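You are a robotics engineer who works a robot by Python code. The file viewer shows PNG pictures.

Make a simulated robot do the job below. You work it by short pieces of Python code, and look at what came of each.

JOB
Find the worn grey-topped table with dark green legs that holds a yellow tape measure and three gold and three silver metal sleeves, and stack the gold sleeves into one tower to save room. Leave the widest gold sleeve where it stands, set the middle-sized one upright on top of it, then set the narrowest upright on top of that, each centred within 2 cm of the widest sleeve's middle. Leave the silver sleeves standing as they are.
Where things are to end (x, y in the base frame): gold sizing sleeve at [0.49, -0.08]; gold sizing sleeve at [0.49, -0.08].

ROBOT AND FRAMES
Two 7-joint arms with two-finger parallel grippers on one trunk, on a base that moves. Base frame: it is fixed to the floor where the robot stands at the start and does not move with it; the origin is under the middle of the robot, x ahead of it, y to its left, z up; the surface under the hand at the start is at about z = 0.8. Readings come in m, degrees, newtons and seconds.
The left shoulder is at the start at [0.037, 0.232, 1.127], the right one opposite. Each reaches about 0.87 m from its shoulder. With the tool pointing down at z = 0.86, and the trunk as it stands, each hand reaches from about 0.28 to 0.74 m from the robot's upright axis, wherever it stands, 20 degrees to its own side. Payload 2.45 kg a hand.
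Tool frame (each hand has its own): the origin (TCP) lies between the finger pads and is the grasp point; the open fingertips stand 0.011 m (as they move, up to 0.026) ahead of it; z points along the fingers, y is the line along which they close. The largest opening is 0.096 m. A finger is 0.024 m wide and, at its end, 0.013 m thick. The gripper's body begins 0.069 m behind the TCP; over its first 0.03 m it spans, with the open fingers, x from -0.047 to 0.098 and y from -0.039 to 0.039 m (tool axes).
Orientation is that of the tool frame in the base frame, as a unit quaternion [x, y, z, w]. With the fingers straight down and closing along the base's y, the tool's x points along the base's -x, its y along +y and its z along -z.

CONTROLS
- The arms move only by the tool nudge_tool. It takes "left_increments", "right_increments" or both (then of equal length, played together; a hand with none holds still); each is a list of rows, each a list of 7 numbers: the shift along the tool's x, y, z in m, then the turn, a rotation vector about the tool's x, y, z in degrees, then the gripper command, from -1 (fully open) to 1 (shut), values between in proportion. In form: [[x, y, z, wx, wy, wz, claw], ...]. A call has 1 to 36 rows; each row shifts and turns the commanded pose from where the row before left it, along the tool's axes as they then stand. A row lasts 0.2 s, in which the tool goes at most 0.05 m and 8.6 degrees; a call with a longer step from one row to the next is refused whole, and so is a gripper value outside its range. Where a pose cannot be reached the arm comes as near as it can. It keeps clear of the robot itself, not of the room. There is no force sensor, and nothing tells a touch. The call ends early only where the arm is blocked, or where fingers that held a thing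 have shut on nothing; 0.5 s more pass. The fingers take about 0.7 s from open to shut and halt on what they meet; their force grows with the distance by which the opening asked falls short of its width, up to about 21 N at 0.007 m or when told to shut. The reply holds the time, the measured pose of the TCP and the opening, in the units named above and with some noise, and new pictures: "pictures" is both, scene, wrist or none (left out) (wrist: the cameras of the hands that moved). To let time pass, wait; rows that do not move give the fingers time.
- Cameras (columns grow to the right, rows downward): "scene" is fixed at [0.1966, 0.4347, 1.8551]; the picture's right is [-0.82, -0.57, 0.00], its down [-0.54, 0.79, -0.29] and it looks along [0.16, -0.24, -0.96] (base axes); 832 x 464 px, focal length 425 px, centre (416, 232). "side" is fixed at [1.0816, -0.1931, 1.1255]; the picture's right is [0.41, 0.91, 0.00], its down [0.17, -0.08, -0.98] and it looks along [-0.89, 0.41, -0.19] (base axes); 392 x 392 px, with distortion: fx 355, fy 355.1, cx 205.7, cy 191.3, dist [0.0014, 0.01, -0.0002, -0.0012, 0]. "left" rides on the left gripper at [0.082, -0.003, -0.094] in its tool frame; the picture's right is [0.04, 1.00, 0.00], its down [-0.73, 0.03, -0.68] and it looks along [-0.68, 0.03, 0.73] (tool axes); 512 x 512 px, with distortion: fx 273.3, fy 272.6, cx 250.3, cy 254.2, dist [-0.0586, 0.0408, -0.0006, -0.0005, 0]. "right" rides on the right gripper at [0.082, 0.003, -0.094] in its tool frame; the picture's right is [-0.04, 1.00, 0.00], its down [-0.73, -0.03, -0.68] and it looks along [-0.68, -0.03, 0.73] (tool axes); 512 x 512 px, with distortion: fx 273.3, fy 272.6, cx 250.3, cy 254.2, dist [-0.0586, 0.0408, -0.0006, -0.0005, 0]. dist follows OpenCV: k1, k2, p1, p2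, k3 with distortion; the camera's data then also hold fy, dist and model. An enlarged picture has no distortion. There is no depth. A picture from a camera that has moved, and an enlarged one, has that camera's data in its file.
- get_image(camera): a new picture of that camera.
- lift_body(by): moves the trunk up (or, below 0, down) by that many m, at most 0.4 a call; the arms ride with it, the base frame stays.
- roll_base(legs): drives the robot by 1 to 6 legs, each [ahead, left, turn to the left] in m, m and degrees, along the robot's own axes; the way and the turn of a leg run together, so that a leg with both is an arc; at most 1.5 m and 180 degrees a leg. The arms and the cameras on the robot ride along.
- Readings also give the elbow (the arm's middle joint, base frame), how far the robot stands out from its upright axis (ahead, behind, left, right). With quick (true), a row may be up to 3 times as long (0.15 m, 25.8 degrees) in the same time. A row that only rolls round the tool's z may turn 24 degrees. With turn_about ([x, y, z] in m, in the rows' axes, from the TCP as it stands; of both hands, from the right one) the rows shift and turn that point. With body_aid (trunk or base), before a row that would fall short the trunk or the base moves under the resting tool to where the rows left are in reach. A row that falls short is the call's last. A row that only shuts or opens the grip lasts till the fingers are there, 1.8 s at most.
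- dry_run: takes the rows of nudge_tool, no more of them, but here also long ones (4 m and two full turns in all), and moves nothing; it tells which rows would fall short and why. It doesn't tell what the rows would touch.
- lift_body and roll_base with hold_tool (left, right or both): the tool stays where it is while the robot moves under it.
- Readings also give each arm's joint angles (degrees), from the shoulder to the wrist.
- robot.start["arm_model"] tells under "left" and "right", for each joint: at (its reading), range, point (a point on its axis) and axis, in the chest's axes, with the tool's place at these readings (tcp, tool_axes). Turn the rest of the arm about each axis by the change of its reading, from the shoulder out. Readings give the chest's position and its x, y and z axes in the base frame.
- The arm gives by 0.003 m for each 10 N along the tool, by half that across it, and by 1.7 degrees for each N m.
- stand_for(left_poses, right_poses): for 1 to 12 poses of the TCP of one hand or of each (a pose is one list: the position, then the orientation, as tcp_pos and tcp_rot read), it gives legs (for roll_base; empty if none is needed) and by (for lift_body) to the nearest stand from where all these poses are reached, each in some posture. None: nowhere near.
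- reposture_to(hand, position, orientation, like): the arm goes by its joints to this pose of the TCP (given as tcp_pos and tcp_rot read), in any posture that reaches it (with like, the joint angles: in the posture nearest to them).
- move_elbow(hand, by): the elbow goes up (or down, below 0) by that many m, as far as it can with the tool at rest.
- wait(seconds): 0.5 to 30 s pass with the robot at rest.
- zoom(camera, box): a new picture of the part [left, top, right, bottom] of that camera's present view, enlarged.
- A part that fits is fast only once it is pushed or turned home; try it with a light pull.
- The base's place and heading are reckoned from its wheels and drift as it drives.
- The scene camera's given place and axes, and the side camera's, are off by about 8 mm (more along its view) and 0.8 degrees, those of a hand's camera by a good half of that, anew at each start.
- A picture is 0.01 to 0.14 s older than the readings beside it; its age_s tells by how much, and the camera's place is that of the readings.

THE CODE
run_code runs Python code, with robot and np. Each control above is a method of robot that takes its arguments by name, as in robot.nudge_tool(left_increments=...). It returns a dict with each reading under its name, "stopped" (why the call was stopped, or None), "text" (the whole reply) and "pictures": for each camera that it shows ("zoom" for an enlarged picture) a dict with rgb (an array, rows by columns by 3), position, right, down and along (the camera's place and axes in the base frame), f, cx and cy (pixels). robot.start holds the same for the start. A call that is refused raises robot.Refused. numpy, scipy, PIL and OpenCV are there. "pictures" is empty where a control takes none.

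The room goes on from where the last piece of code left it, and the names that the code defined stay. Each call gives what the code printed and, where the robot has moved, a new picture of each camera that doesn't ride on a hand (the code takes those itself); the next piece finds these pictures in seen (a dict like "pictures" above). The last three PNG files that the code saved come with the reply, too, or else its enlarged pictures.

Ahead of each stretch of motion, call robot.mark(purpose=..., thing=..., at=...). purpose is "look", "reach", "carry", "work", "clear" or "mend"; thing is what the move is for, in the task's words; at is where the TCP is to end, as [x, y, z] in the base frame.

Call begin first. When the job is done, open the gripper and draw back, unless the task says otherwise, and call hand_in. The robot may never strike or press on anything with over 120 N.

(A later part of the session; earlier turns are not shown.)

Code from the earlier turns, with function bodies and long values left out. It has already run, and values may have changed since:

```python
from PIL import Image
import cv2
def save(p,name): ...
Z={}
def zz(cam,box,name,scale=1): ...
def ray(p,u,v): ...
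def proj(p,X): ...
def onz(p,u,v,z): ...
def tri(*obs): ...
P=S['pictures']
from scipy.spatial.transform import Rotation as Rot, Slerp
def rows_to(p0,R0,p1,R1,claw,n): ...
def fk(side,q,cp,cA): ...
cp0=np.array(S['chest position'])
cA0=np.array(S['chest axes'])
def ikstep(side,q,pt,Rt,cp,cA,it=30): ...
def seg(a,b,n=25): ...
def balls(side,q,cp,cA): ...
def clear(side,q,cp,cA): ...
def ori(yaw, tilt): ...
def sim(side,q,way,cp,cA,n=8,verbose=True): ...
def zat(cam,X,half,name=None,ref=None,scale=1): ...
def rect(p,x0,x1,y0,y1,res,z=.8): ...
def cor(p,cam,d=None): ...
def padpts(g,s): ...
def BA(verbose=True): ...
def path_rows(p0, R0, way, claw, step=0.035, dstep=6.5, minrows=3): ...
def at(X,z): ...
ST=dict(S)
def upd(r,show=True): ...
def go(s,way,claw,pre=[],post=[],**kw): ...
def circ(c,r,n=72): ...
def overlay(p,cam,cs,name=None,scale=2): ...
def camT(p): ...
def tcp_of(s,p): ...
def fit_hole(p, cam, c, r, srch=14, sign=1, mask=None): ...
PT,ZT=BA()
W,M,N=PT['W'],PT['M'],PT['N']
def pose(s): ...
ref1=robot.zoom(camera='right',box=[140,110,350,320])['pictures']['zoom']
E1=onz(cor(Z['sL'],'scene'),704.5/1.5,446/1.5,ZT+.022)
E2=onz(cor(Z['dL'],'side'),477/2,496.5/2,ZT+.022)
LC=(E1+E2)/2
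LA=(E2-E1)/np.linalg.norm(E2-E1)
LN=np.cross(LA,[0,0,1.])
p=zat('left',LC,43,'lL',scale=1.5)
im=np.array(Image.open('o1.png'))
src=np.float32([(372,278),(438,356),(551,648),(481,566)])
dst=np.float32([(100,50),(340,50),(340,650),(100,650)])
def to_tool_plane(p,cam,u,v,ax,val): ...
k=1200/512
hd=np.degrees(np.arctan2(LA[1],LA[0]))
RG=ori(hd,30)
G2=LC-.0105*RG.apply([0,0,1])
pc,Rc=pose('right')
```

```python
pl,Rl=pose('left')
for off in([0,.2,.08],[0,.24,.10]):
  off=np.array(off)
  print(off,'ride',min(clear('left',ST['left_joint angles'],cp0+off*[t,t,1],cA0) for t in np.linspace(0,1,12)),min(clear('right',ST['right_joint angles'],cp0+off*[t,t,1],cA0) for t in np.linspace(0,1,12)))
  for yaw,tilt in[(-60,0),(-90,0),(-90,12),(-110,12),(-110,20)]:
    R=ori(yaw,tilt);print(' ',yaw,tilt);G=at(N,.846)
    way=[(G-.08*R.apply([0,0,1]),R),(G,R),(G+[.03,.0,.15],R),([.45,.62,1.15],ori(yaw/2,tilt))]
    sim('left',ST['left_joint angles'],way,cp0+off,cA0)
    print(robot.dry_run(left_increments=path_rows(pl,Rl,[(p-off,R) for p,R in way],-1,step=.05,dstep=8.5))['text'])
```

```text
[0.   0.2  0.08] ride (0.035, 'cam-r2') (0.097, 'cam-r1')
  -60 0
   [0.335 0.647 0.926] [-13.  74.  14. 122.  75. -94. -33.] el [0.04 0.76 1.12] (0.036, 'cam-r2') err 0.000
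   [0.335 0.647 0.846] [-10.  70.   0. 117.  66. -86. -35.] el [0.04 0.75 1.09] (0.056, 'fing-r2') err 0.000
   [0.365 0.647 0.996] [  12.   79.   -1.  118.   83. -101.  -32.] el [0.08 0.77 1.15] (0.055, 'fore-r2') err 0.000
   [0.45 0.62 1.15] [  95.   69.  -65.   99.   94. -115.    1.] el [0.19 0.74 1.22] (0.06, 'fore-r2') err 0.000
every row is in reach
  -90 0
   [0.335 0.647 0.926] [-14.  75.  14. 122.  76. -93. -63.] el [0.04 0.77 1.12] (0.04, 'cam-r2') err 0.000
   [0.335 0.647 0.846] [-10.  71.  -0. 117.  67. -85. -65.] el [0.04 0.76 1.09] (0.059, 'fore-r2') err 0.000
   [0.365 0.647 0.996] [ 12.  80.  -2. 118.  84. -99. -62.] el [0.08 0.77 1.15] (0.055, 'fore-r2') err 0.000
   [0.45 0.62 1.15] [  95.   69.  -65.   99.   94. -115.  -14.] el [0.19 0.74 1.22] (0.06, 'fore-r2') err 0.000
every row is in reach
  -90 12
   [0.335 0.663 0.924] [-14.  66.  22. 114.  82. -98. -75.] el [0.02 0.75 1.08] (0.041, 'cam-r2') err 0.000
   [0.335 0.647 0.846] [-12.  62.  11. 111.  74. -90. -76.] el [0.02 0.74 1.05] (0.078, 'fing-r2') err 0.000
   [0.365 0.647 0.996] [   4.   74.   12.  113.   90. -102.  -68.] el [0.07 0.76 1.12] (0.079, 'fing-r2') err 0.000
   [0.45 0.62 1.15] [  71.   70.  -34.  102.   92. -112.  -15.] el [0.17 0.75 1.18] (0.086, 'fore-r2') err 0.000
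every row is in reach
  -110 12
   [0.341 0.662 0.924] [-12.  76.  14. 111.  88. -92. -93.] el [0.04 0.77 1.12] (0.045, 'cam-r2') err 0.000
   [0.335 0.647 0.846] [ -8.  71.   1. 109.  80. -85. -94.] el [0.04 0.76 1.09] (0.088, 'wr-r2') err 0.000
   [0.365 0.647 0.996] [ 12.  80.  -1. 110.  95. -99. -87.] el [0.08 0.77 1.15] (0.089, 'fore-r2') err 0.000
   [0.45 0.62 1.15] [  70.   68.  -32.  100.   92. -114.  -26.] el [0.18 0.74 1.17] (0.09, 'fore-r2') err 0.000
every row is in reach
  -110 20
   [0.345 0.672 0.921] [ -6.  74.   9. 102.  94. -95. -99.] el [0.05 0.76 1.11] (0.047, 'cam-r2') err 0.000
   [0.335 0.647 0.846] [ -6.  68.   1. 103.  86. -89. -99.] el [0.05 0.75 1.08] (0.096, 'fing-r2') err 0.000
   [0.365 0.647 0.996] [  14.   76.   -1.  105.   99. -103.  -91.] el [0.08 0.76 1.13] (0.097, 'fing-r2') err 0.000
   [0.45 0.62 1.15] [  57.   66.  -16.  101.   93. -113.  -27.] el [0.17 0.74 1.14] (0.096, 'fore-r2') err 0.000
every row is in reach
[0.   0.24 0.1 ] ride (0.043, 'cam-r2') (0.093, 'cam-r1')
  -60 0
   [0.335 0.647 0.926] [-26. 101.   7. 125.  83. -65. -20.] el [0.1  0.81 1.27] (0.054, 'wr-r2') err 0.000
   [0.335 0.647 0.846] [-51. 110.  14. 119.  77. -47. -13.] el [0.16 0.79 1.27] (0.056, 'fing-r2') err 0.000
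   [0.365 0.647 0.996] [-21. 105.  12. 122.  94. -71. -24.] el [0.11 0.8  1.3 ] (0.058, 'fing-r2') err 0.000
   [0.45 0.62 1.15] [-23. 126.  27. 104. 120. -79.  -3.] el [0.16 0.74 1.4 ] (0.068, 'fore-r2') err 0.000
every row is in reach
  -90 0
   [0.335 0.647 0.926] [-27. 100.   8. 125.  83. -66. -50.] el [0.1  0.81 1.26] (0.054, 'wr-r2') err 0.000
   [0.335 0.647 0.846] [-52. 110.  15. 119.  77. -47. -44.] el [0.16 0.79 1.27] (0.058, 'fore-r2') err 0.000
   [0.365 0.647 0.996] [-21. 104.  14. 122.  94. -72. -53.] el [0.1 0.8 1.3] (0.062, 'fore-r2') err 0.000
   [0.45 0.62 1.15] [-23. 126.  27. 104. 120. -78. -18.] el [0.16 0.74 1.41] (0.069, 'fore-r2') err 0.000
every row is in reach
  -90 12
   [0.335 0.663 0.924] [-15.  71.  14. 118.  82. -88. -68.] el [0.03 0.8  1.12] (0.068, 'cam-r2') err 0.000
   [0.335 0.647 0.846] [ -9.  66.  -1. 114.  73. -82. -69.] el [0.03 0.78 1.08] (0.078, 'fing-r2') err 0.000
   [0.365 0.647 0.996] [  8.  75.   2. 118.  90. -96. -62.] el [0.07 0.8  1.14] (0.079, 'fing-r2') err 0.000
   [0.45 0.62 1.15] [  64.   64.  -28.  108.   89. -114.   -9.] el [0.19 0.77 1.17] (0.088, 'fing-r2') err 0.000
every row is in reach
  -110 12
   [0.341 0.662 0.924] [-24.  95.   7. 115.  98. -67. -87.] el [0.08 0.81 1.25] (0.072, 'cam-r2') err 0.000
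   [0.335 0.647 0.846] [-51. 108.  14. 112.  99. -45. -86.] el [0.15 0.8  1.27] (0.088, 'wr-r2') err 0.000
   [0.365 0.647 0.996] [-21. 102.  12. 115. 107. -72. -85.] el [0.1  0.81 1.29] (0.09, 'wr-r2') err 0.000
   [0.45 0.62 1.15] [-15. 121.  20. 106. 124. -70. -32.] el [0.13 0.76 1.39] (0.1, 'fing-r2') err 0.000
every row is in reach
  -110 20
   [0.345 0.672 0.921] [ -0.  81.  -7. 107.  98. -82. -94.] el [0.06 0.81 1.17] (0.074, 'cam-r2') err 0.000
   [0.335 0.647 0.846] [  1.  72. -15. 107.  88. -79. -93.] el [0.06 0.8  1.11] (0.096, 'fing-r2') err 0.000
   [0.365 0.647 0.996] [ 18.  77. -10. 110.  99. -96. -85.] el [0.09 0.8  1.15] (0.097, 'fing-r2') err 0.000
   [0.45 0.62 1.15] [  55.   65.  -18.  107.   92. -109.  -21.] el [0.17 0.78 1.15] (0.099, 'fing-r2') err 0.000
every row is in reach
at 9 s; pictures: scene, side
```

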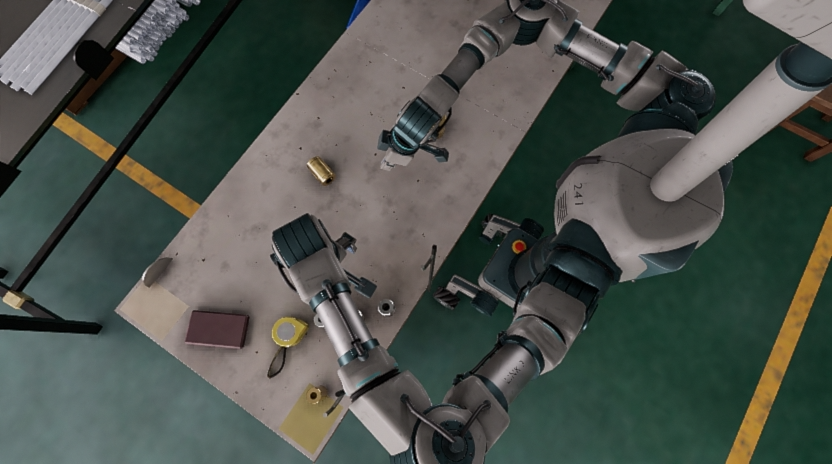

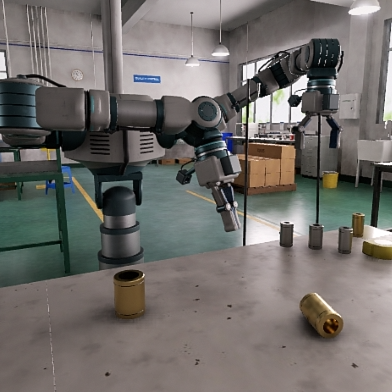

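```python
def chest():return np.array(ST['chest position']),np.array(ST['chest axes'])
G2=LC-.011*RG.apply([0,0,1])
robot.mark(purpose='mend',thing='middle-sized gold sleeve',at=[float(x) for x in G2])
upd(robot.lift_body(by=.10))
cp,cA=chest()
cl=[min(clear(s,ST[s+'_joint angles'],cp+np.array([0,.23*t,0]),cA) for t in np.linspace(0,1,15)) for s in('left','right')];print(cl)
assert min(cl)[0]>.03
r=upd(robot.roll_base(legs=[[0,.23,0]]))
```

```text
time_s: 10.4
left_tcp_pos: [0.4109, 0.4093, 1.1838]
left_tcp_rot: [-0.001, 1.0, -0.001, -0.002]
left_width: 0.0962
left_joint angles: [-15.5, 123.4, 22.1, 104.6, 121.3, -84.3, 24.5]
left_elbow: [0.1053, 0.5129, 1.409]
right_tcp_pos: [0.4941, 0.1272, 1.0521]
right_tcp_rot: [-0.234, 0.956, 0.044, 0.17]
right_width: 0.0
right_joint angles: [97.7, 3.5, -94.2, 88.6, -100.8, 75.3, -120.1]
right_elbow: [0.3688, -0.2233, 1.2628]
trunk travel left (down, up): [-0.396, 0.171]
robot x, y, heading: [-0.0006, 0.0017, 0.2]
stands out: [0.517, 0.275, 0.597, 0.293]
chest position: [0.0091, 0.0042, 1.2271]
chest axes: [[0.9997, -0.0001, -0.0244], [0.0, 1.0, -0.003], [0.0244, 0.003, 0.9997]]
[(0.042, 'cam-r2'), (0.092, 'cam-r1')]
time_s: 12.7
left_tcp_pos: [0.4124, 0.6451, 1.1824]
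left_tcp_rot: [0.0, 1.0, -0.003, -0.001]
left_width: 0.0962
left_joint angles: [-15.3, 123.2, 22.0, 104.6, 121.3, -84.4, 24.4]
left_elbow: [0.1091, 0.7473, 1.409]
right_tcp_pos: [0.4942, 0.3617, 1.0519]
right_tcp_rot: [-0.233, 0.958, 0.043, 0.165]
right_width: 0.0
right_joint angles: [97.7, 3.2, -94.0, 87.9, -100.2, 75.7, -120.6]
right_elbow: [0.3662, 0.0134, 1.2626]
trunk travel left (down, up): [-0.395, 0.172]
robot x, y, heading: [-0.0003, 0.2331, -0.0]
stands out: [0.517, 0.283, 0.599, 0.291]
chest position: [0.0085, 0.2398, 1.228]
chest axes: [[0.9997, -0.0022, -0.0241], [0.0021, 1.0, -0.0041], [0.0241, 0.004, 0.9997]]
at 13 s; pictures: scene, side
```

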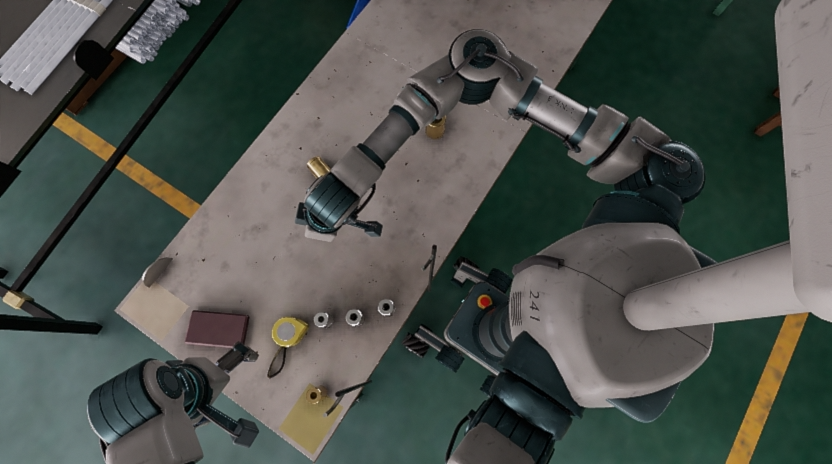

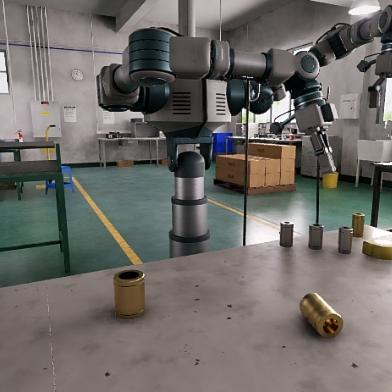

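```python
RPl=ori(-100,-60);PL=at(W,.905)-.011*RPl.apply([0,0,1])
pre=G2-.08*RG.apply([0,0,1])
way=[(pre,RG),(G2,RG),(G2+[-.03,-.02,.11],RG),(PL+[0,0,.05],RPl),(PL,RPl)]
t=robot.dry_run(right_increments=path_rows(*pose('right'),way,-1,step=.06,dstep=12))['text'];print(t);assert 'every' in t
sim('right',ST['right_joint angles'],way,*chest())
robot.mark(purpose='mend',thing='middle-sized gold sleeve',at=[float(x) for x in G2])
r=go('right',[(pre,RG)],-1)
def cyl_overlay(p,cam,c,ax,R,r,name,scale=2,L=.07,extra=[]):
    im=cv2.resize(p['rgb'],None,fx=scale,fy=scale,interpolation=cv2.INTER_CUBIC)
    Q=Rot.align_vectors([ax],[[0,0,1]])[0]
    pts=np.vstack([Q.apply(circ([0,0,s*L/2],rr,48))+c for s in(1,-1) for rr in(R,r)]+[circ(a,b,48) for a,b in extra])
    for u,v in proj(cor(p,cam),pts)*scale:cv2.circle(im,(int(round(u)),int(round(v))),1,(0,255,0),-1)
    Image.fromarray(im).save(name+'.png')
p=zat('right',LC,85);Z['rL']=p;cyl_overlay(p,'right',LC,LA,.022,.013,'o1')
print(pose('right')[0],pre)
save(robot.get_image(camera='right')['pictures']['right'],'r.png')
save(robot.get_image(camera='left')['pictures']['left'],'l.png')
```

```text
every row is in reach
   [0.627 0.214 0.901] [  85.    7. -107.   70. -122.   69.  -89.] el [ 0.36 -0.01  1.18] (0.103, 'cam-r1') err 0.000
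   [0.665 0.203 0.832] [  77.    1. -108.   48. -122.   59.  -98.] el [0.35 0.03 1.13] (0.21, 'el-r1') err 0.000
   [0.635 0.183 0.942] [  89.   13. -105.   74. -119.   70.  -92.] el [ 0.36 -0.04  1.21] (0.222, 'el-r1') err 0.000
   [ 0.488 -0.085  0.96 ] [ 55.  68. -69.  83. -38.  63. -91.] el [ 0.15 -0.3   1.15] (0.236, 'cam-r1') err 0.000
   [ 0.488 -0.085  0.91 ] [ 51.  65. -70.  78. -37.  62. -97.] el [ 0.16 -0.29  1.13] (0.321, 'up-r1') err 0.000
time_s: 15.0
left_tcp_pos: [0.4113, 0.6439, 1.1839]
left_tcp_rot: [0.0, 1.0, -0.001, -0.001]
left_width: 0.0962
left_joint angles: [-15.1, 123.1, 21.9, 104.8, 121.2, -84.4, 24.4]
left_elbow: [0.1078, 0.748, 1.4074]
right_tcp_pos: [0.627, 0.2112, 0.9017]
right_tcp_rot: [0.14, 0.955, -0.038, 0.257]
right_width: 0.0953
right_joint angles: [85.2, 8.2, -106.6, 71.4, -122.3, 69.4, -88.3]
right_elbow: [0.3646, -0.0207, 1.1836]
right joints allow a turn about the tool's z of: [280.0, -90.0]
trunk travel left (down, up): [-0.395, 0.172]
robot x, y, heading: [-0.0002, 0.2332, -0.0]
stands out: [0.66, 0.283, 0.597, 0.325]
chest position: [0.0101, 0.2377, 1.2261]
chest axes: [[0.9997, -0.0021, -0.0243], [0.0021, 1.0, -0.0025], [0.0243, 0.0024, 0.9997]]
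[0.6275 0.2121 0.9022] [0.6267 0.2141 0.9013]
at 15 s; pictures: scene, side, o1.png, r.png, l.png
```

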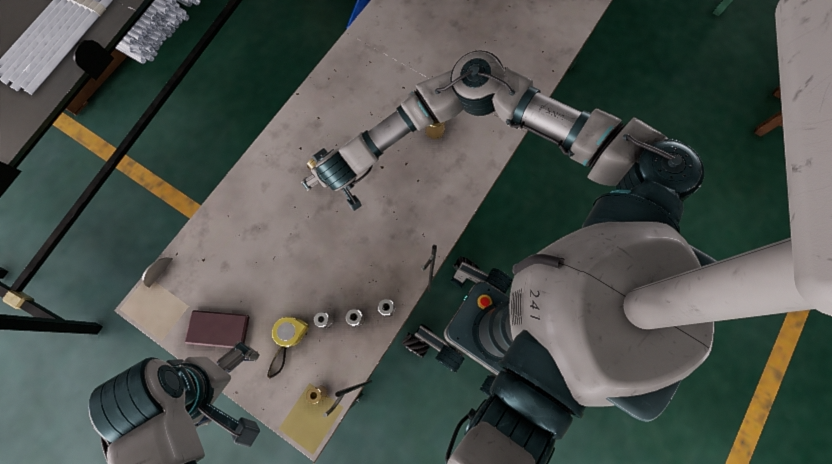

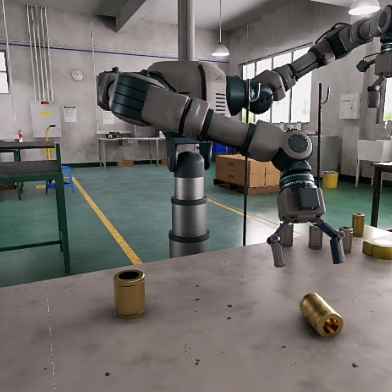

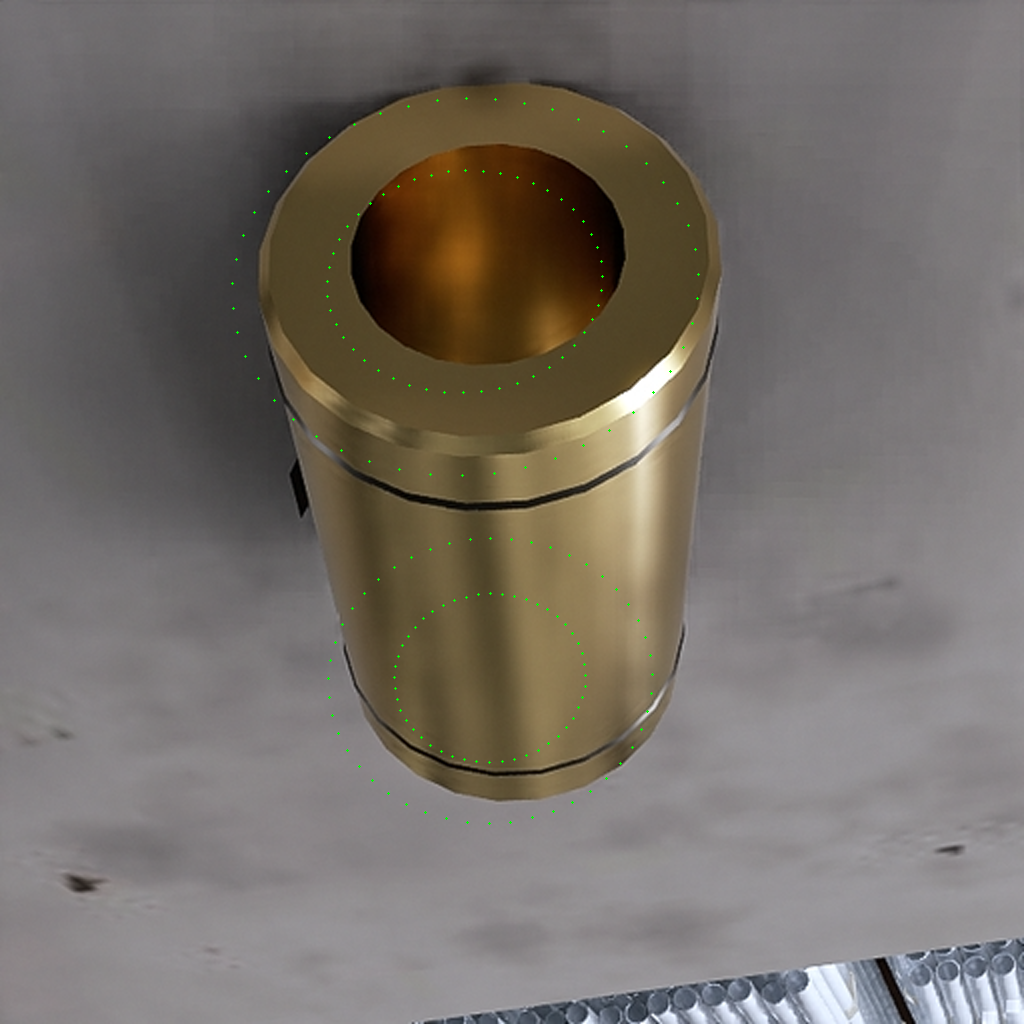

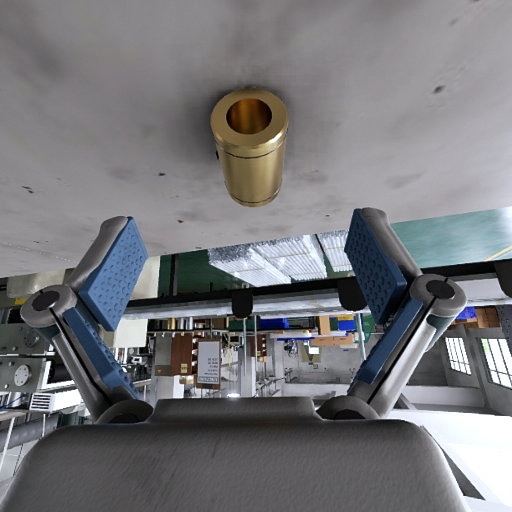

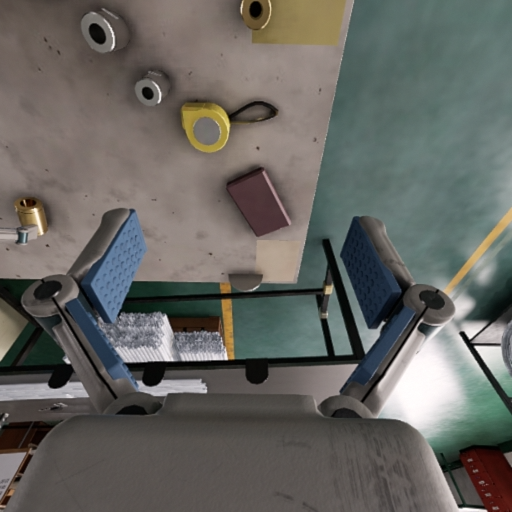

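```python
for z in(.8224,.8214,.8204):
    E1=onz(cor(Z['sL'],'scene'),704.5/1.5,446/1.5,z);E2=onz(cor(Z['dL'],'side'),477/2,496.5/2,z)
    print(z,E1,E2,np.linalg.norm(E2-E1),np.degrees(np.arctan2(*(E2-E1)[1::-1])),onz(cor(Z['rL'],'right'),488/2,249.5/2,z))
z=.8210
E1h=onz(cor(Z['rL'],'right'),488/2,249.5/2,z)
hd=-15.8;LA=np.array([np.cos(np.radians(hd)),np.sin(np.radians(hd)),0]);LC2=E1h+.035*LA
cyl_overlay(Z['rL'],'right',LC2,LA,.022,.013,'o1')
# odometry check with the left camera
ref=robot.get_image(camera='left')['pictures']['left']
ims=[]
for k,rr in(('N',.008),('S2',.01),('S3',.008)):
    p=zat('left',PT[k],43,ref=cor(ref,'left'));print(k,PT[k],fit_hole(p,'left',PT[k],rr,srch=18)[:3]);ims.append(overlay(p,'left',[(PT[k],rr)],scale=1))
Image.fromarray(np.hstack(ims)).save('o2.png')
```

```text
0.8224 [0.6349 0.2116 0.8224] [0.7056 0.1905 0.8224] 0.07381037797982792 -16.591448254879076 [0.6343 0.2143 0.8224]
0.8214 [0.6353 0.2114 0.8214] [0.7044 0.1918 0.8214] 0.07180118803342776 -15.84453891015543 [0.6353 0.214  0.8214]
0.8204 [0.6357 0.2112 0.8204] [0.7032 0.193  0.8204] 0.06980490099663798 -15.054768498440351 [0.6362 0.2137 0.8204]
N [0.3353 0.6466 0.8688] (array([0.3354, 0.6459, 0.8688]), np.float64(0.0066549600044900235), np.float64(3.4636584346414354e-05))
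S2 [0.364  0.4605 0.8654] (array([0.3646, 0.4612, 0.8654]), np.float64(0.009243257821774532), np.float64(5.019427026214853e-05))
S3 [0.423  0.5066 0.8668] (array([0.4235, 0.5067, 0.8668]), np.float64(0.007725828474956382), np.float64(5.0053579233174435e-05))
at 15 s; pictures: o1.png, o2.png
```

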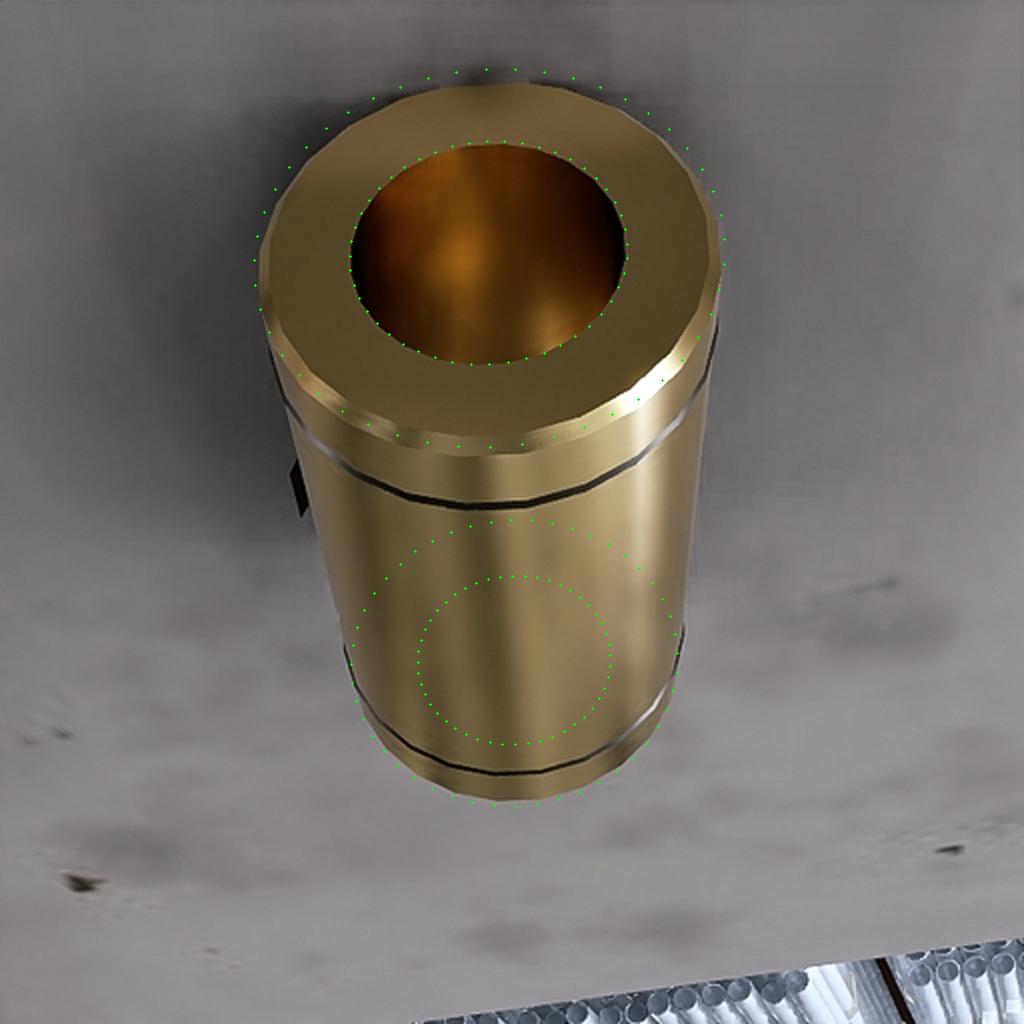

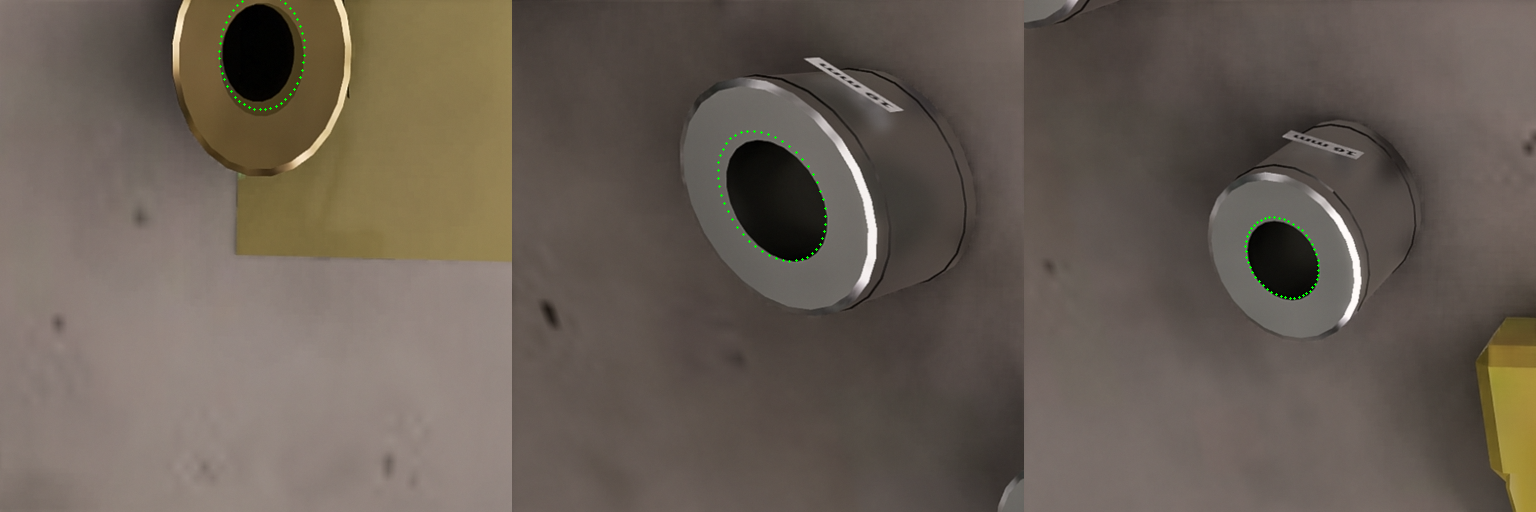

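```python
RG=ori(hd,30);G2=LC2-.0123*RG.apply([0,0,1])-.001*LA;print(G2)
robot.mark(purpose='mend',thing='middle-sized gold sleeve',at=[float(x) for x in G2])
r=go('right',[(G2,RG)],-1,post=[[0,0,0,0,0,0,1],[0,0,0,0,0,0,1]],step=.022)
pg2,Rg2=pose('right');print(pg2)
BOX=[140,110,350,320]
a=robot.zoom(camera='right',box=BOX)['pictures']['zoom'];ref2=a
assert .038<ST['right_width']<.046
r=go('right',[(pg2+[0,0,.015],Rg2)],1,step=.008)
print(pose('right')[0])
b=robot.zoom(camera='right',box=BOX)['pictures']['zoom'];ref3=b
Image.fromarray(np.hstack([a['rgb'],b['rgb']])).resize((1536,768),Image.LANCZOS).save('r.png')
p=zat('side',LC2+[0,0,.02],50,'o1',ref=cor(P['side'],'side'),scale=2)
```

```text
[0.6625 0.2063 0.8317]
time_s: 17.7
left_tcp_pos: [0.4114, 0.6438, 1.1839]
left_tcp_rot: [0.0, 1.0, -0.001, -0.001]
left_width: 0.0962
left_joint angles: [-15.1, 123.1, 21.9, 104.8, 121.2, -84.4, 24.4]
left_elbow: [0.1078, 0.748, 1.4074]
right_tcp_pos: [0.6625, 0.2061, 0.8309]
right_tcp_rot: [0.136, 0.956, -0.038, 0.257]
right_width: 0.041
right_joint angles: [77.3, 1.5, -108.2, 51.4, -122.6, 59.3, -96.7]
right_elbow: [0.3576, 0.02, 1.1345]
right joints allow a turn about the tool's z of: [290.0, -80.0]
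trunk travel left (down, up): [-0.395, 0.172]
robot x, y, heading: [-0.0003, 0.2331, -0.0]
stands out: [0.694, 0.283, 0.597, 0.294]
chest position: [0.0102, 0.2377, 1.2261]
chest axes: [[0.9997, -0.0021, -0.0245], [0.002, 1.0, -0.0025], [0.0245, 0.0025, 0.9997]]
[0.6647 0.2051 0.8314]
time_s: 18.8
left_tcp_pos: [0.4126, 0.6452, 1.1838]
left_tcp_rot: [0.0, 1.0, -0.001, -0.001]
left_width: 0.0962
left_joint angles: [-15.1, 123.1, 21.9, 104.7, 121.2, -84.5, 24.4]
left_elbow: [0.1078, 0.748, 1.4074]
right_tcp_pos: [0.6626, 0.2053, 0.8439]
right_tcp_rot: [0.136, 0.956, -0.037, 0.256]
right_width: 0.041
right_joint angles: [78.9, 2.7, -107.7, 54.0, -122.0, 60.7, -96.4]
right_elbow: [0.3569, 0.0162, 1.1459]
right joints allow a turn about the tool's z of: [290.0, -80.0]
trunk travel left (down, up): [-0.395, 0.172]
robot x, y, heading: [-0.0002, 0.2331, -0.0]
stands out: [0.694, 0.283, 0.597, 0.296]
chest position: [0.0098, 0.239, 1.2274]
chest axes: [[0.9997, -0.0021, -0.0252], [0.0021, 1.0, -0.0026], [0.0252, 0.0025, 0.9997]]
[0.6636 0.2055 0.8461]
at 19 s; pictures: scene, side, r.png, o1.png
```

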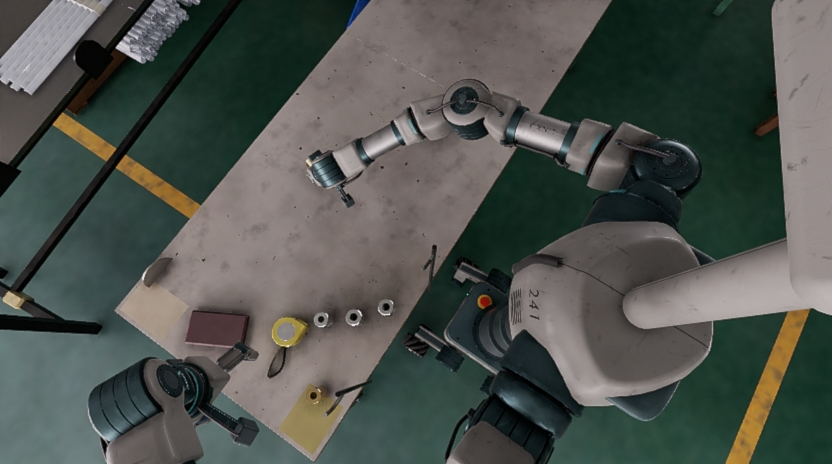

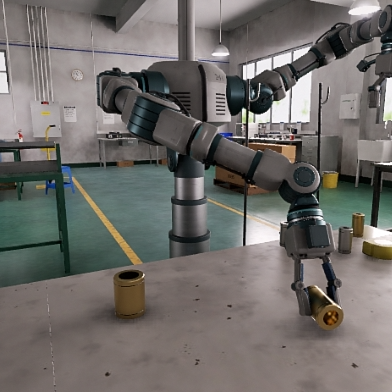

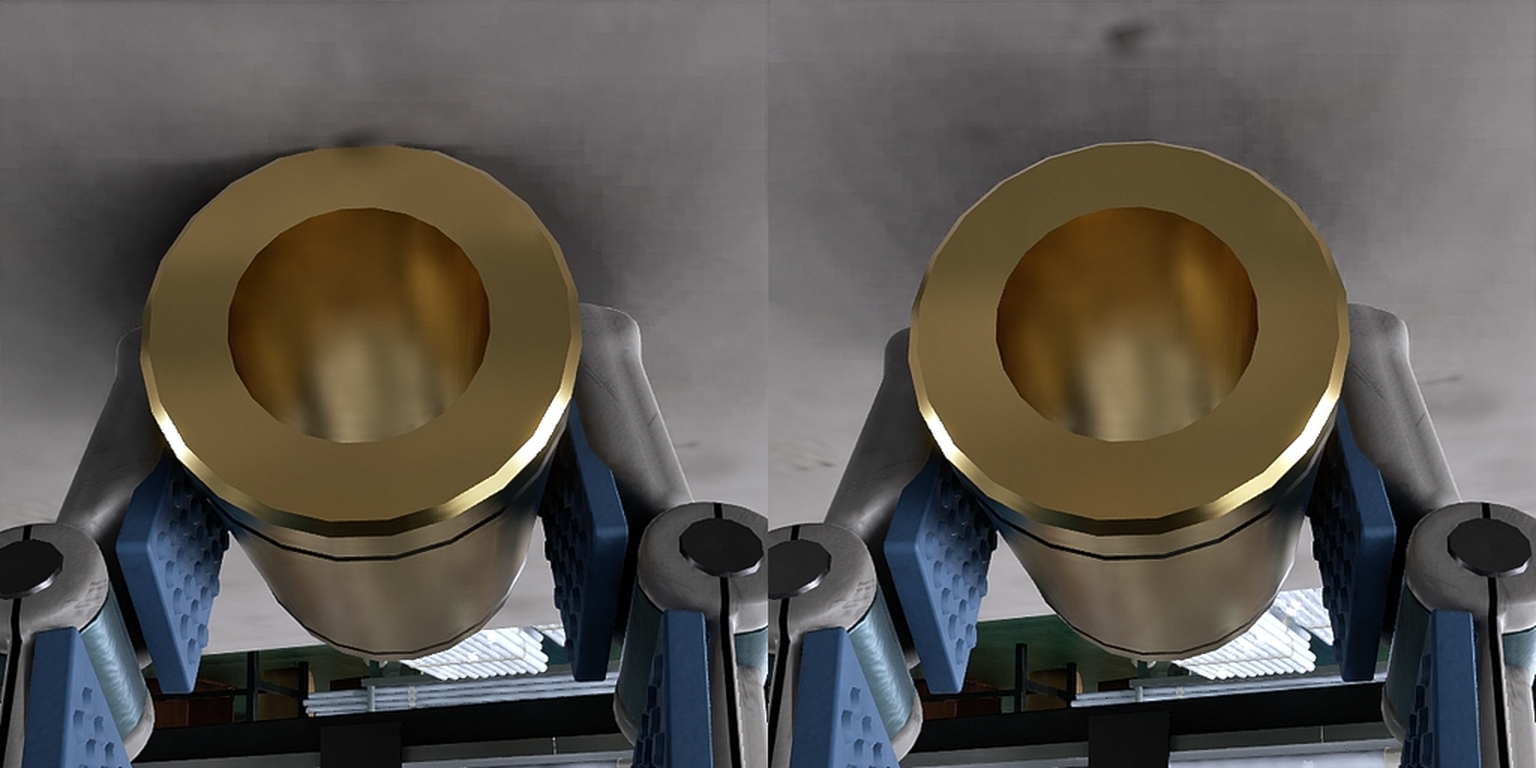

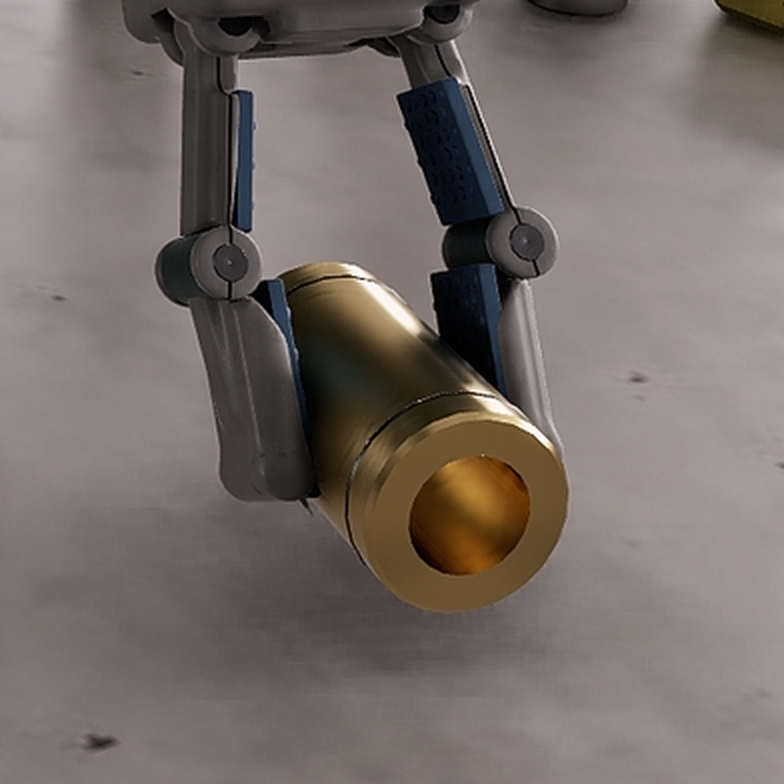

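```python
q=cor(ref2,'right');o,d=ray(q,359/1.5,324/1.5);dep=ref2['f']*.0259/(261.5/1.5)
Et=o+d*dep/(d@q['along']);print(Et,E1h)
top_t=Rg2.inv().apply(Et-pg2);ax_t=Rg2.inv().apply(LA);ax_t[1]=0;ax_t/=np.linalg.norm(ax_t);print(top_t,ax_t)
tl=np.degrees(np.arctan2(-ax_t[0],ax_t[2]));RPl=ori(-100,-tl);print(tl,RPl.apply(ax_t))
PL=at(W,W[2]+.07)-RPl.apply(top_t);print(PL)
pc,Rc=pose('right');sl=Slerp([0,1],Rot.concatenate([Rc,RPl]))
way=[(pc+[-.015,-.015,.06],sl(.1)),([.56,.06,.955],sl(.6)),(PL+[0,.005,.04],RPl),(PL+[0,0,.014],RPl)]
rows=path_rows(pc,Rc,way,1,step=.02,dstep=5);print(len(rows))
sim('right',ST['right_joint angles'],way,*chest())
robot.mark(purpose='carry',thing='middle-sized gold sleeve',at=[float(x) for x in PL])
r=go('right',way,1,step=.02,dstep=5)
pc,Rc=pose('right');print(pc,(Rc*RPl.inv()).as_rotvec(degrees=True))
top=pc+Rc.apply(top_t);ax=Rc.apply(ax_t);print('top',top,'bottom',top+.07*ax)
b=robot.zoom(camera='right',box=BOX)['pictures']['zoom']
Image.fromarray(np.hstack([ref3['rgb'],b['rgb']])).resize((1536,768),Image.LANCZOS).save('r.png')
p=zat('side',at(W,.895),50,ref=cor(P['side'],'side'));Z['sW2']=p;cyl_overlay(p,'side',top+.035*ax,ax,.022,.013,'o1',2.5,extra=[(W,.018),(W,.027)])
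p=zat('scene',at(W,.895),38,ref=cor(P['scene'],'scene'));Z['cW2']=p;cyl_overlay(p,'scene',top+.035*ax,ax,.022,.013,'o2',2,extra=[(W,.018),(W,.027)])
```

```text
[0.6391 0.2122 0.8207] [0.6357 0.2138 0.821 ]
[ 0.0284 -0.0003 -0.0041] [-0.8646  0.      0.5025]
59.833984862004534 [-0.  0. -1.]
[ 0.4882 -0.086   0.9134]
28
   [0.649 0.191 0.906] [  84.   10. -101.   64. -114.   66.  -94.] el [ 0.36 -0.03  1.18] (0.23, 'el-r1') err 0.000
   [0.56  0.06  0.955] [ 76.  45. -82.  85. -79.  64. -83.] el [ 0.28 -0.22  1.16] (0.25, 'cam-r1') err 0.000
   [ 0.488 -0.081  0.953] [ 55.  68. -70.  84. -38.  61. -92.] el [ 0.16 -0.3   1.15] (0.315, 'cam-r1') err 0.000
   [ 0.488 -0.086  0.927] [ 53.  67. -70.  80. -37.  62. -95.] el [ 0.16 -0.3   1.14] (0.321, 'up-r1') err 0.000
time_s: 25.5
left_tcp_pos: [0.4119, 0.6416, 1.1847]
left_tcp_rot: [0.0, 1.0, 0.0, -0.001]
left_width: 0.0962
left_joint angles: [-15.4, 123.0, 21.9, 104.4, 121.2, -84.4, 24.1]
left_elbow: [0.1103, 0.7483, 1.4073]
right_tcp_pos: [0.4869, -0.0879, 0.9257]
right_tcp_rot: [0.662, 0.557, 0.383, -0.322]
right_width: 0.041
right_joint angles: [51.2, 67.0, -68.3, 81.4, -37.7, 61.5, -94.9]
right_elbow: [0.1498, -0.3013, 1.1359]
right joints allow a turn about the tool's z of: [290.0, -80.0]
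trunk travel left (down, up): [-0.395, 0.172]
robot x, y, heading: [-0.0003, 0.2331, -0.0]
stands out: [0.525, 0.282, 0.593, 0.606]
chest position: [0.0089, 0.2342, 1.2269]
chest axes: [[0.9997, -0.0021, -0.0241], [0.0021, 1.0, 0.0006], [0.0241, -0.0007, 0.9997]]
[ 0.4867 -0.0886  0.9271] [ 0.2175 -0.1971 -0.0211]
top [ 0.4882 -0.078   0.9537] bottom [ 0.4884 -0.0778  0.8837]
at 26 s; pictures: scene, side, r.png, o1.png, o2.png
```

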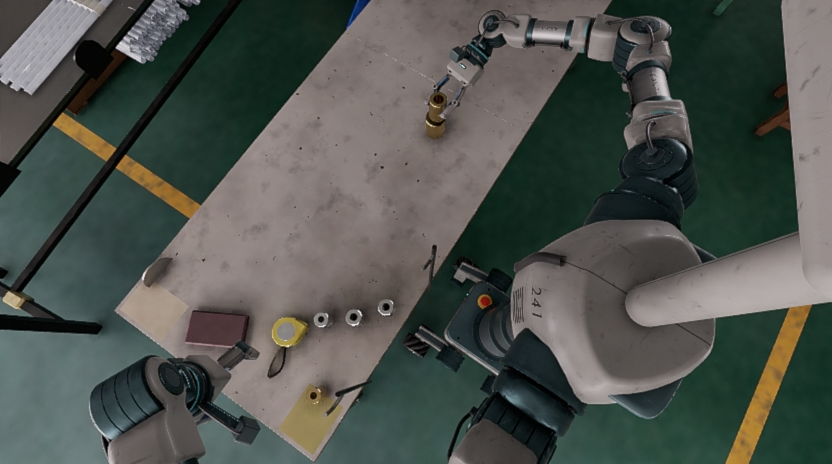

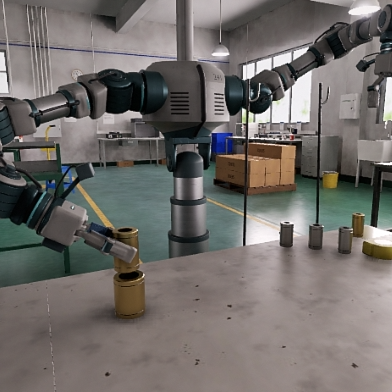

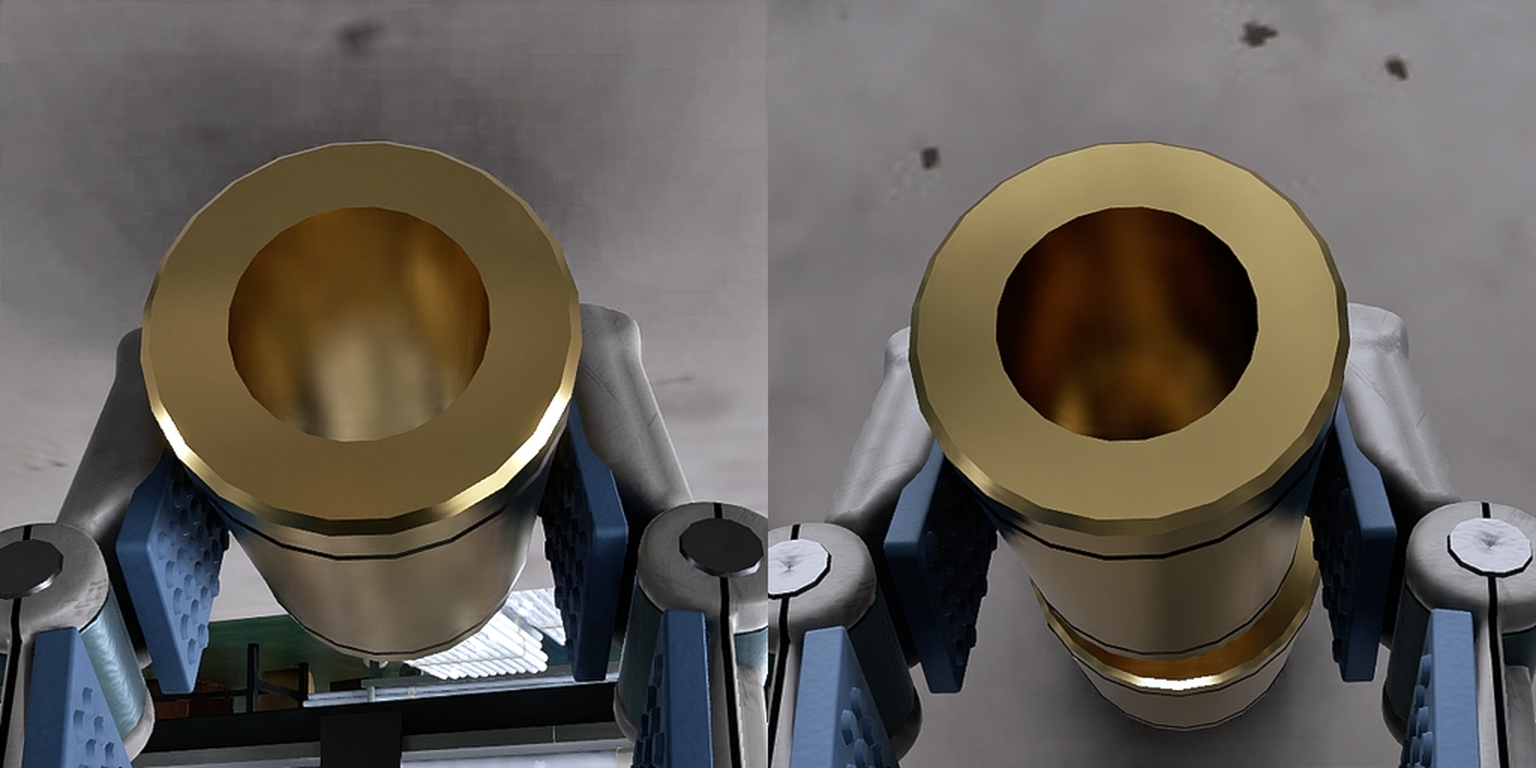

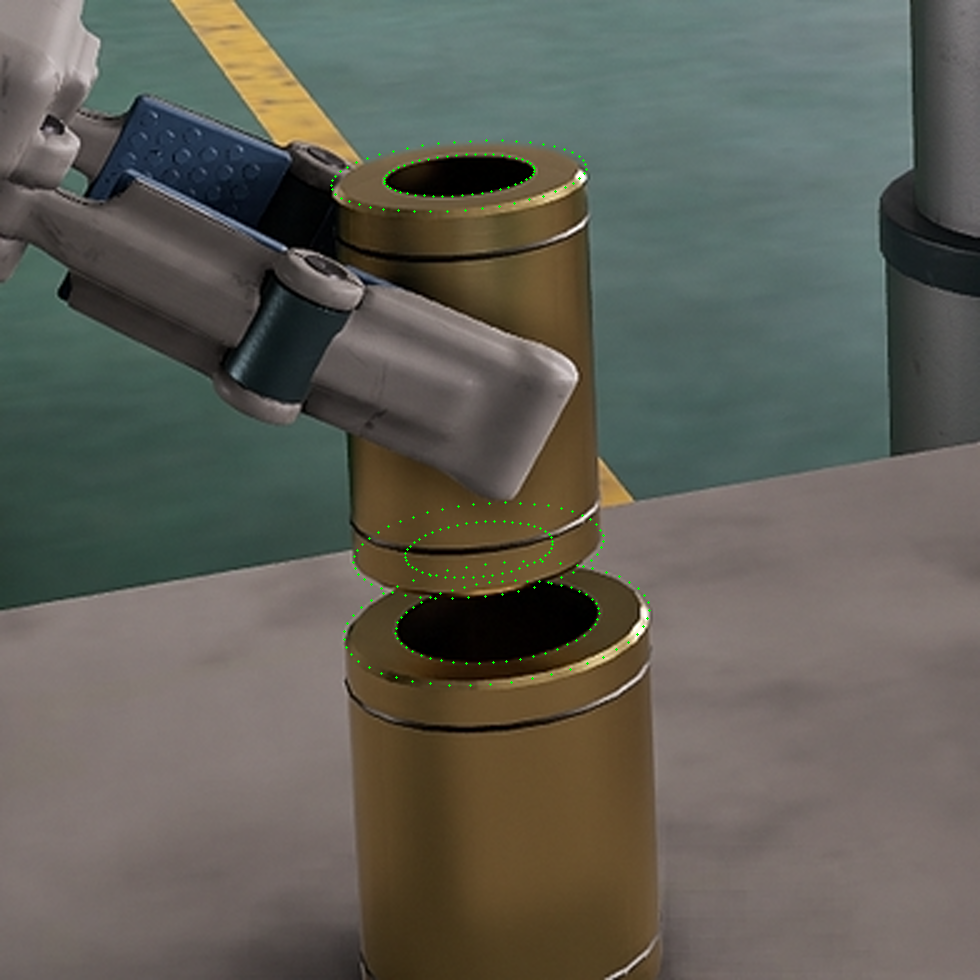

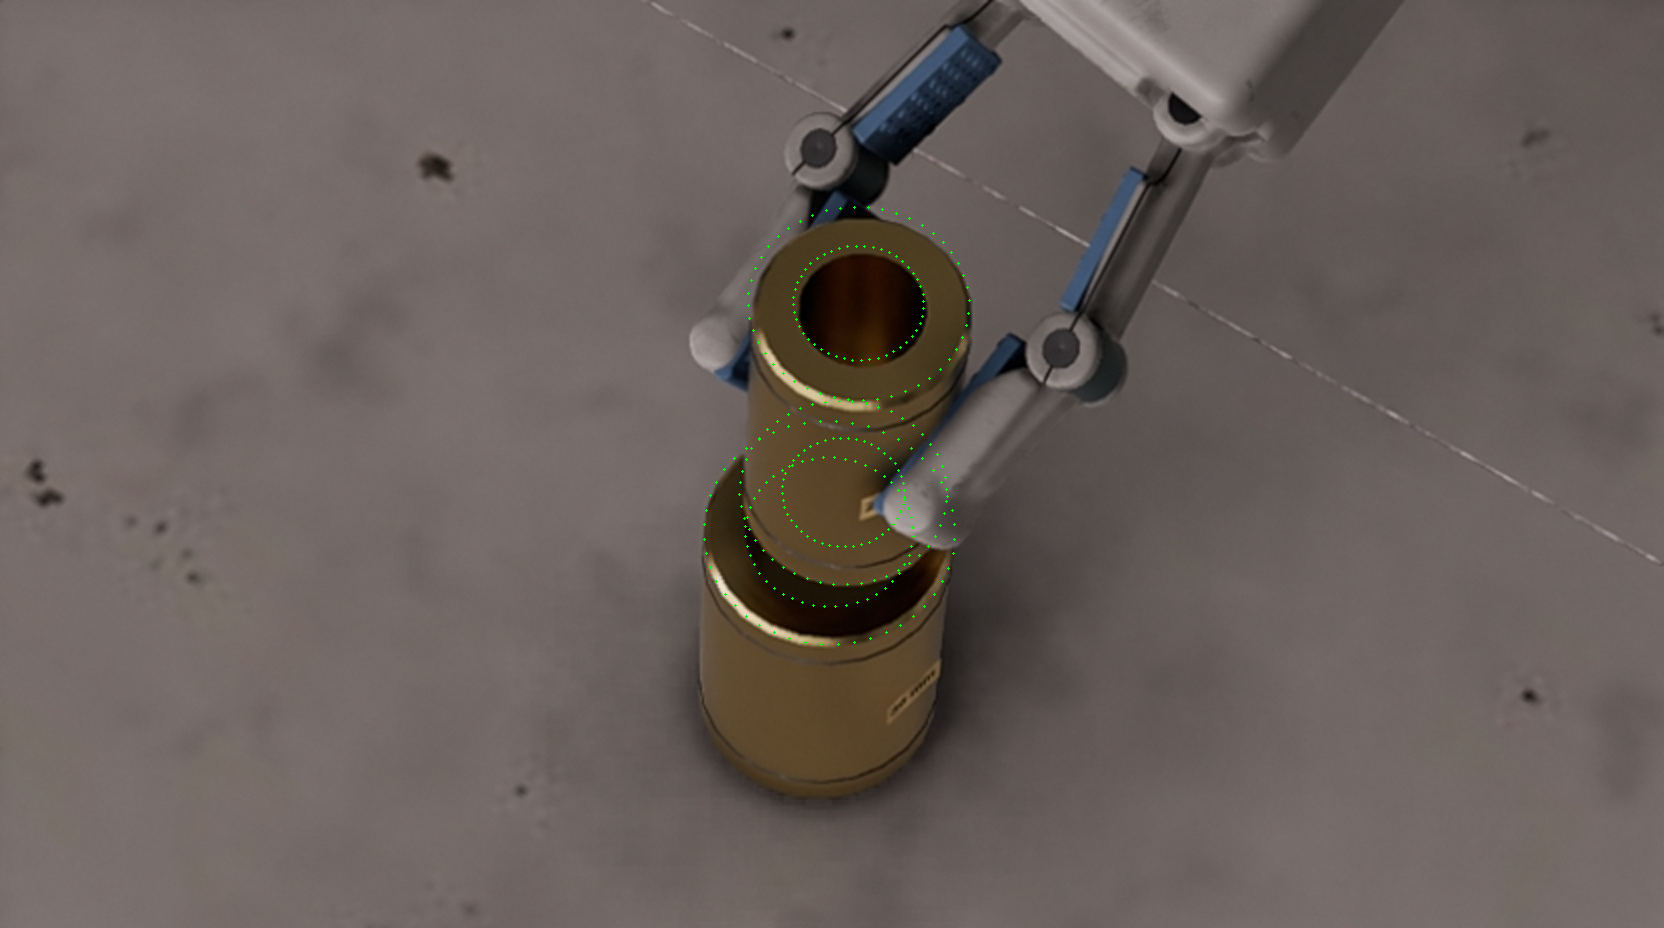

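```python
tp,e=tri((cor(Z['sW2'],'side'),460/2.5,176/2.5),(cor(Z['cW2'],'scene'),863/2,309.5/2));print(tp,e)
dl=at(W,W[2]+.07)-tp+[0,0,-.0006];print(dl)
robot.mark(purpose='carry',thing='middle-sized gold sleeve',at=[float(x) for x in pc+dl])
r=go('right',[(pc+dl*[1,1,.6],RPl),(pc+dl,RPl)],1,step=.005)
pc2,Rc=pose('right');print(pc2-pc,(Rc*RPl.inv()).as_rotvec(degrees=True))
p=zat('side',at(W,.895),50,ref=cor(P['side'],'side'));Z['sW3']=p;cyl_overlay(p,'side',W+[0,0,.035],[0,0,1],.022,.013,'o1',2.5)
p=zat('scene',at(W,.895),38,ref=cor(P['scene'],'scene'));Z['cW3']=p;overlay(p,'scene',[(W+[0,0,.07],.013)],'o2',2)
b=robot.zoom(camera='right',box=BOX)['pictures']['zoom']
Image.fromarray(np.hstack([ref3['rgb'],b['rgb']])).resize((1536,768),Image.LANCZOS).save('r.png')
```

```text
[ 0.4868 -0.0776  0.953 ] [0.0, 0.0]
[ 0.003   0.0023 -0.0136]
time_s: 26.7
left_tcp_pos: [0.4119, 0.6415, 1.1848]
left_tcp_rot: [0.0, 1.0, 0.0, -0.001]
left_width: 0.0962
left_joint angles: [-15.3, 123.0, 21.9, 104.4, 121.2, -84.4, 24.1]
left_elbow: [0.1103, 0.7483, 1.4073]
right_tcp_pos: [0.4896, -0.0842, 0.914]
right_tcp_rot: [0.664, 0.559, 0.379, -0.32]
right_width: 0.041
right_joint angles: [50.8, 65.6, -68.6, 80.1, -38.5, 61.0, -95.4]
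right_elbow: [0.1577, -0.2991, 1.1272]
right joints allow a turn about the tool's z of: [300.0, -80.0]
trunk travel left (down, up): [-0.395, 0.172]
robot x, y, heading: [-0.0002, 0.2331, -0.0]
stands out: [0.528, 0.282, 0.593, 0.603]
chest position: [0.0089, 0.2341, 1.227]
chest axes: [[0.9997, -0.0021, -0.024], [0.0021, 1.0, 0.0007], [0.024, -0.0007, 0.9997]]
[ 0.0031  0.0043 -0.0125] [-0.2934 -0.0259 -0.0748]
at 27 s; pictures: scene, side, o1.png, o2.png, r.png
```

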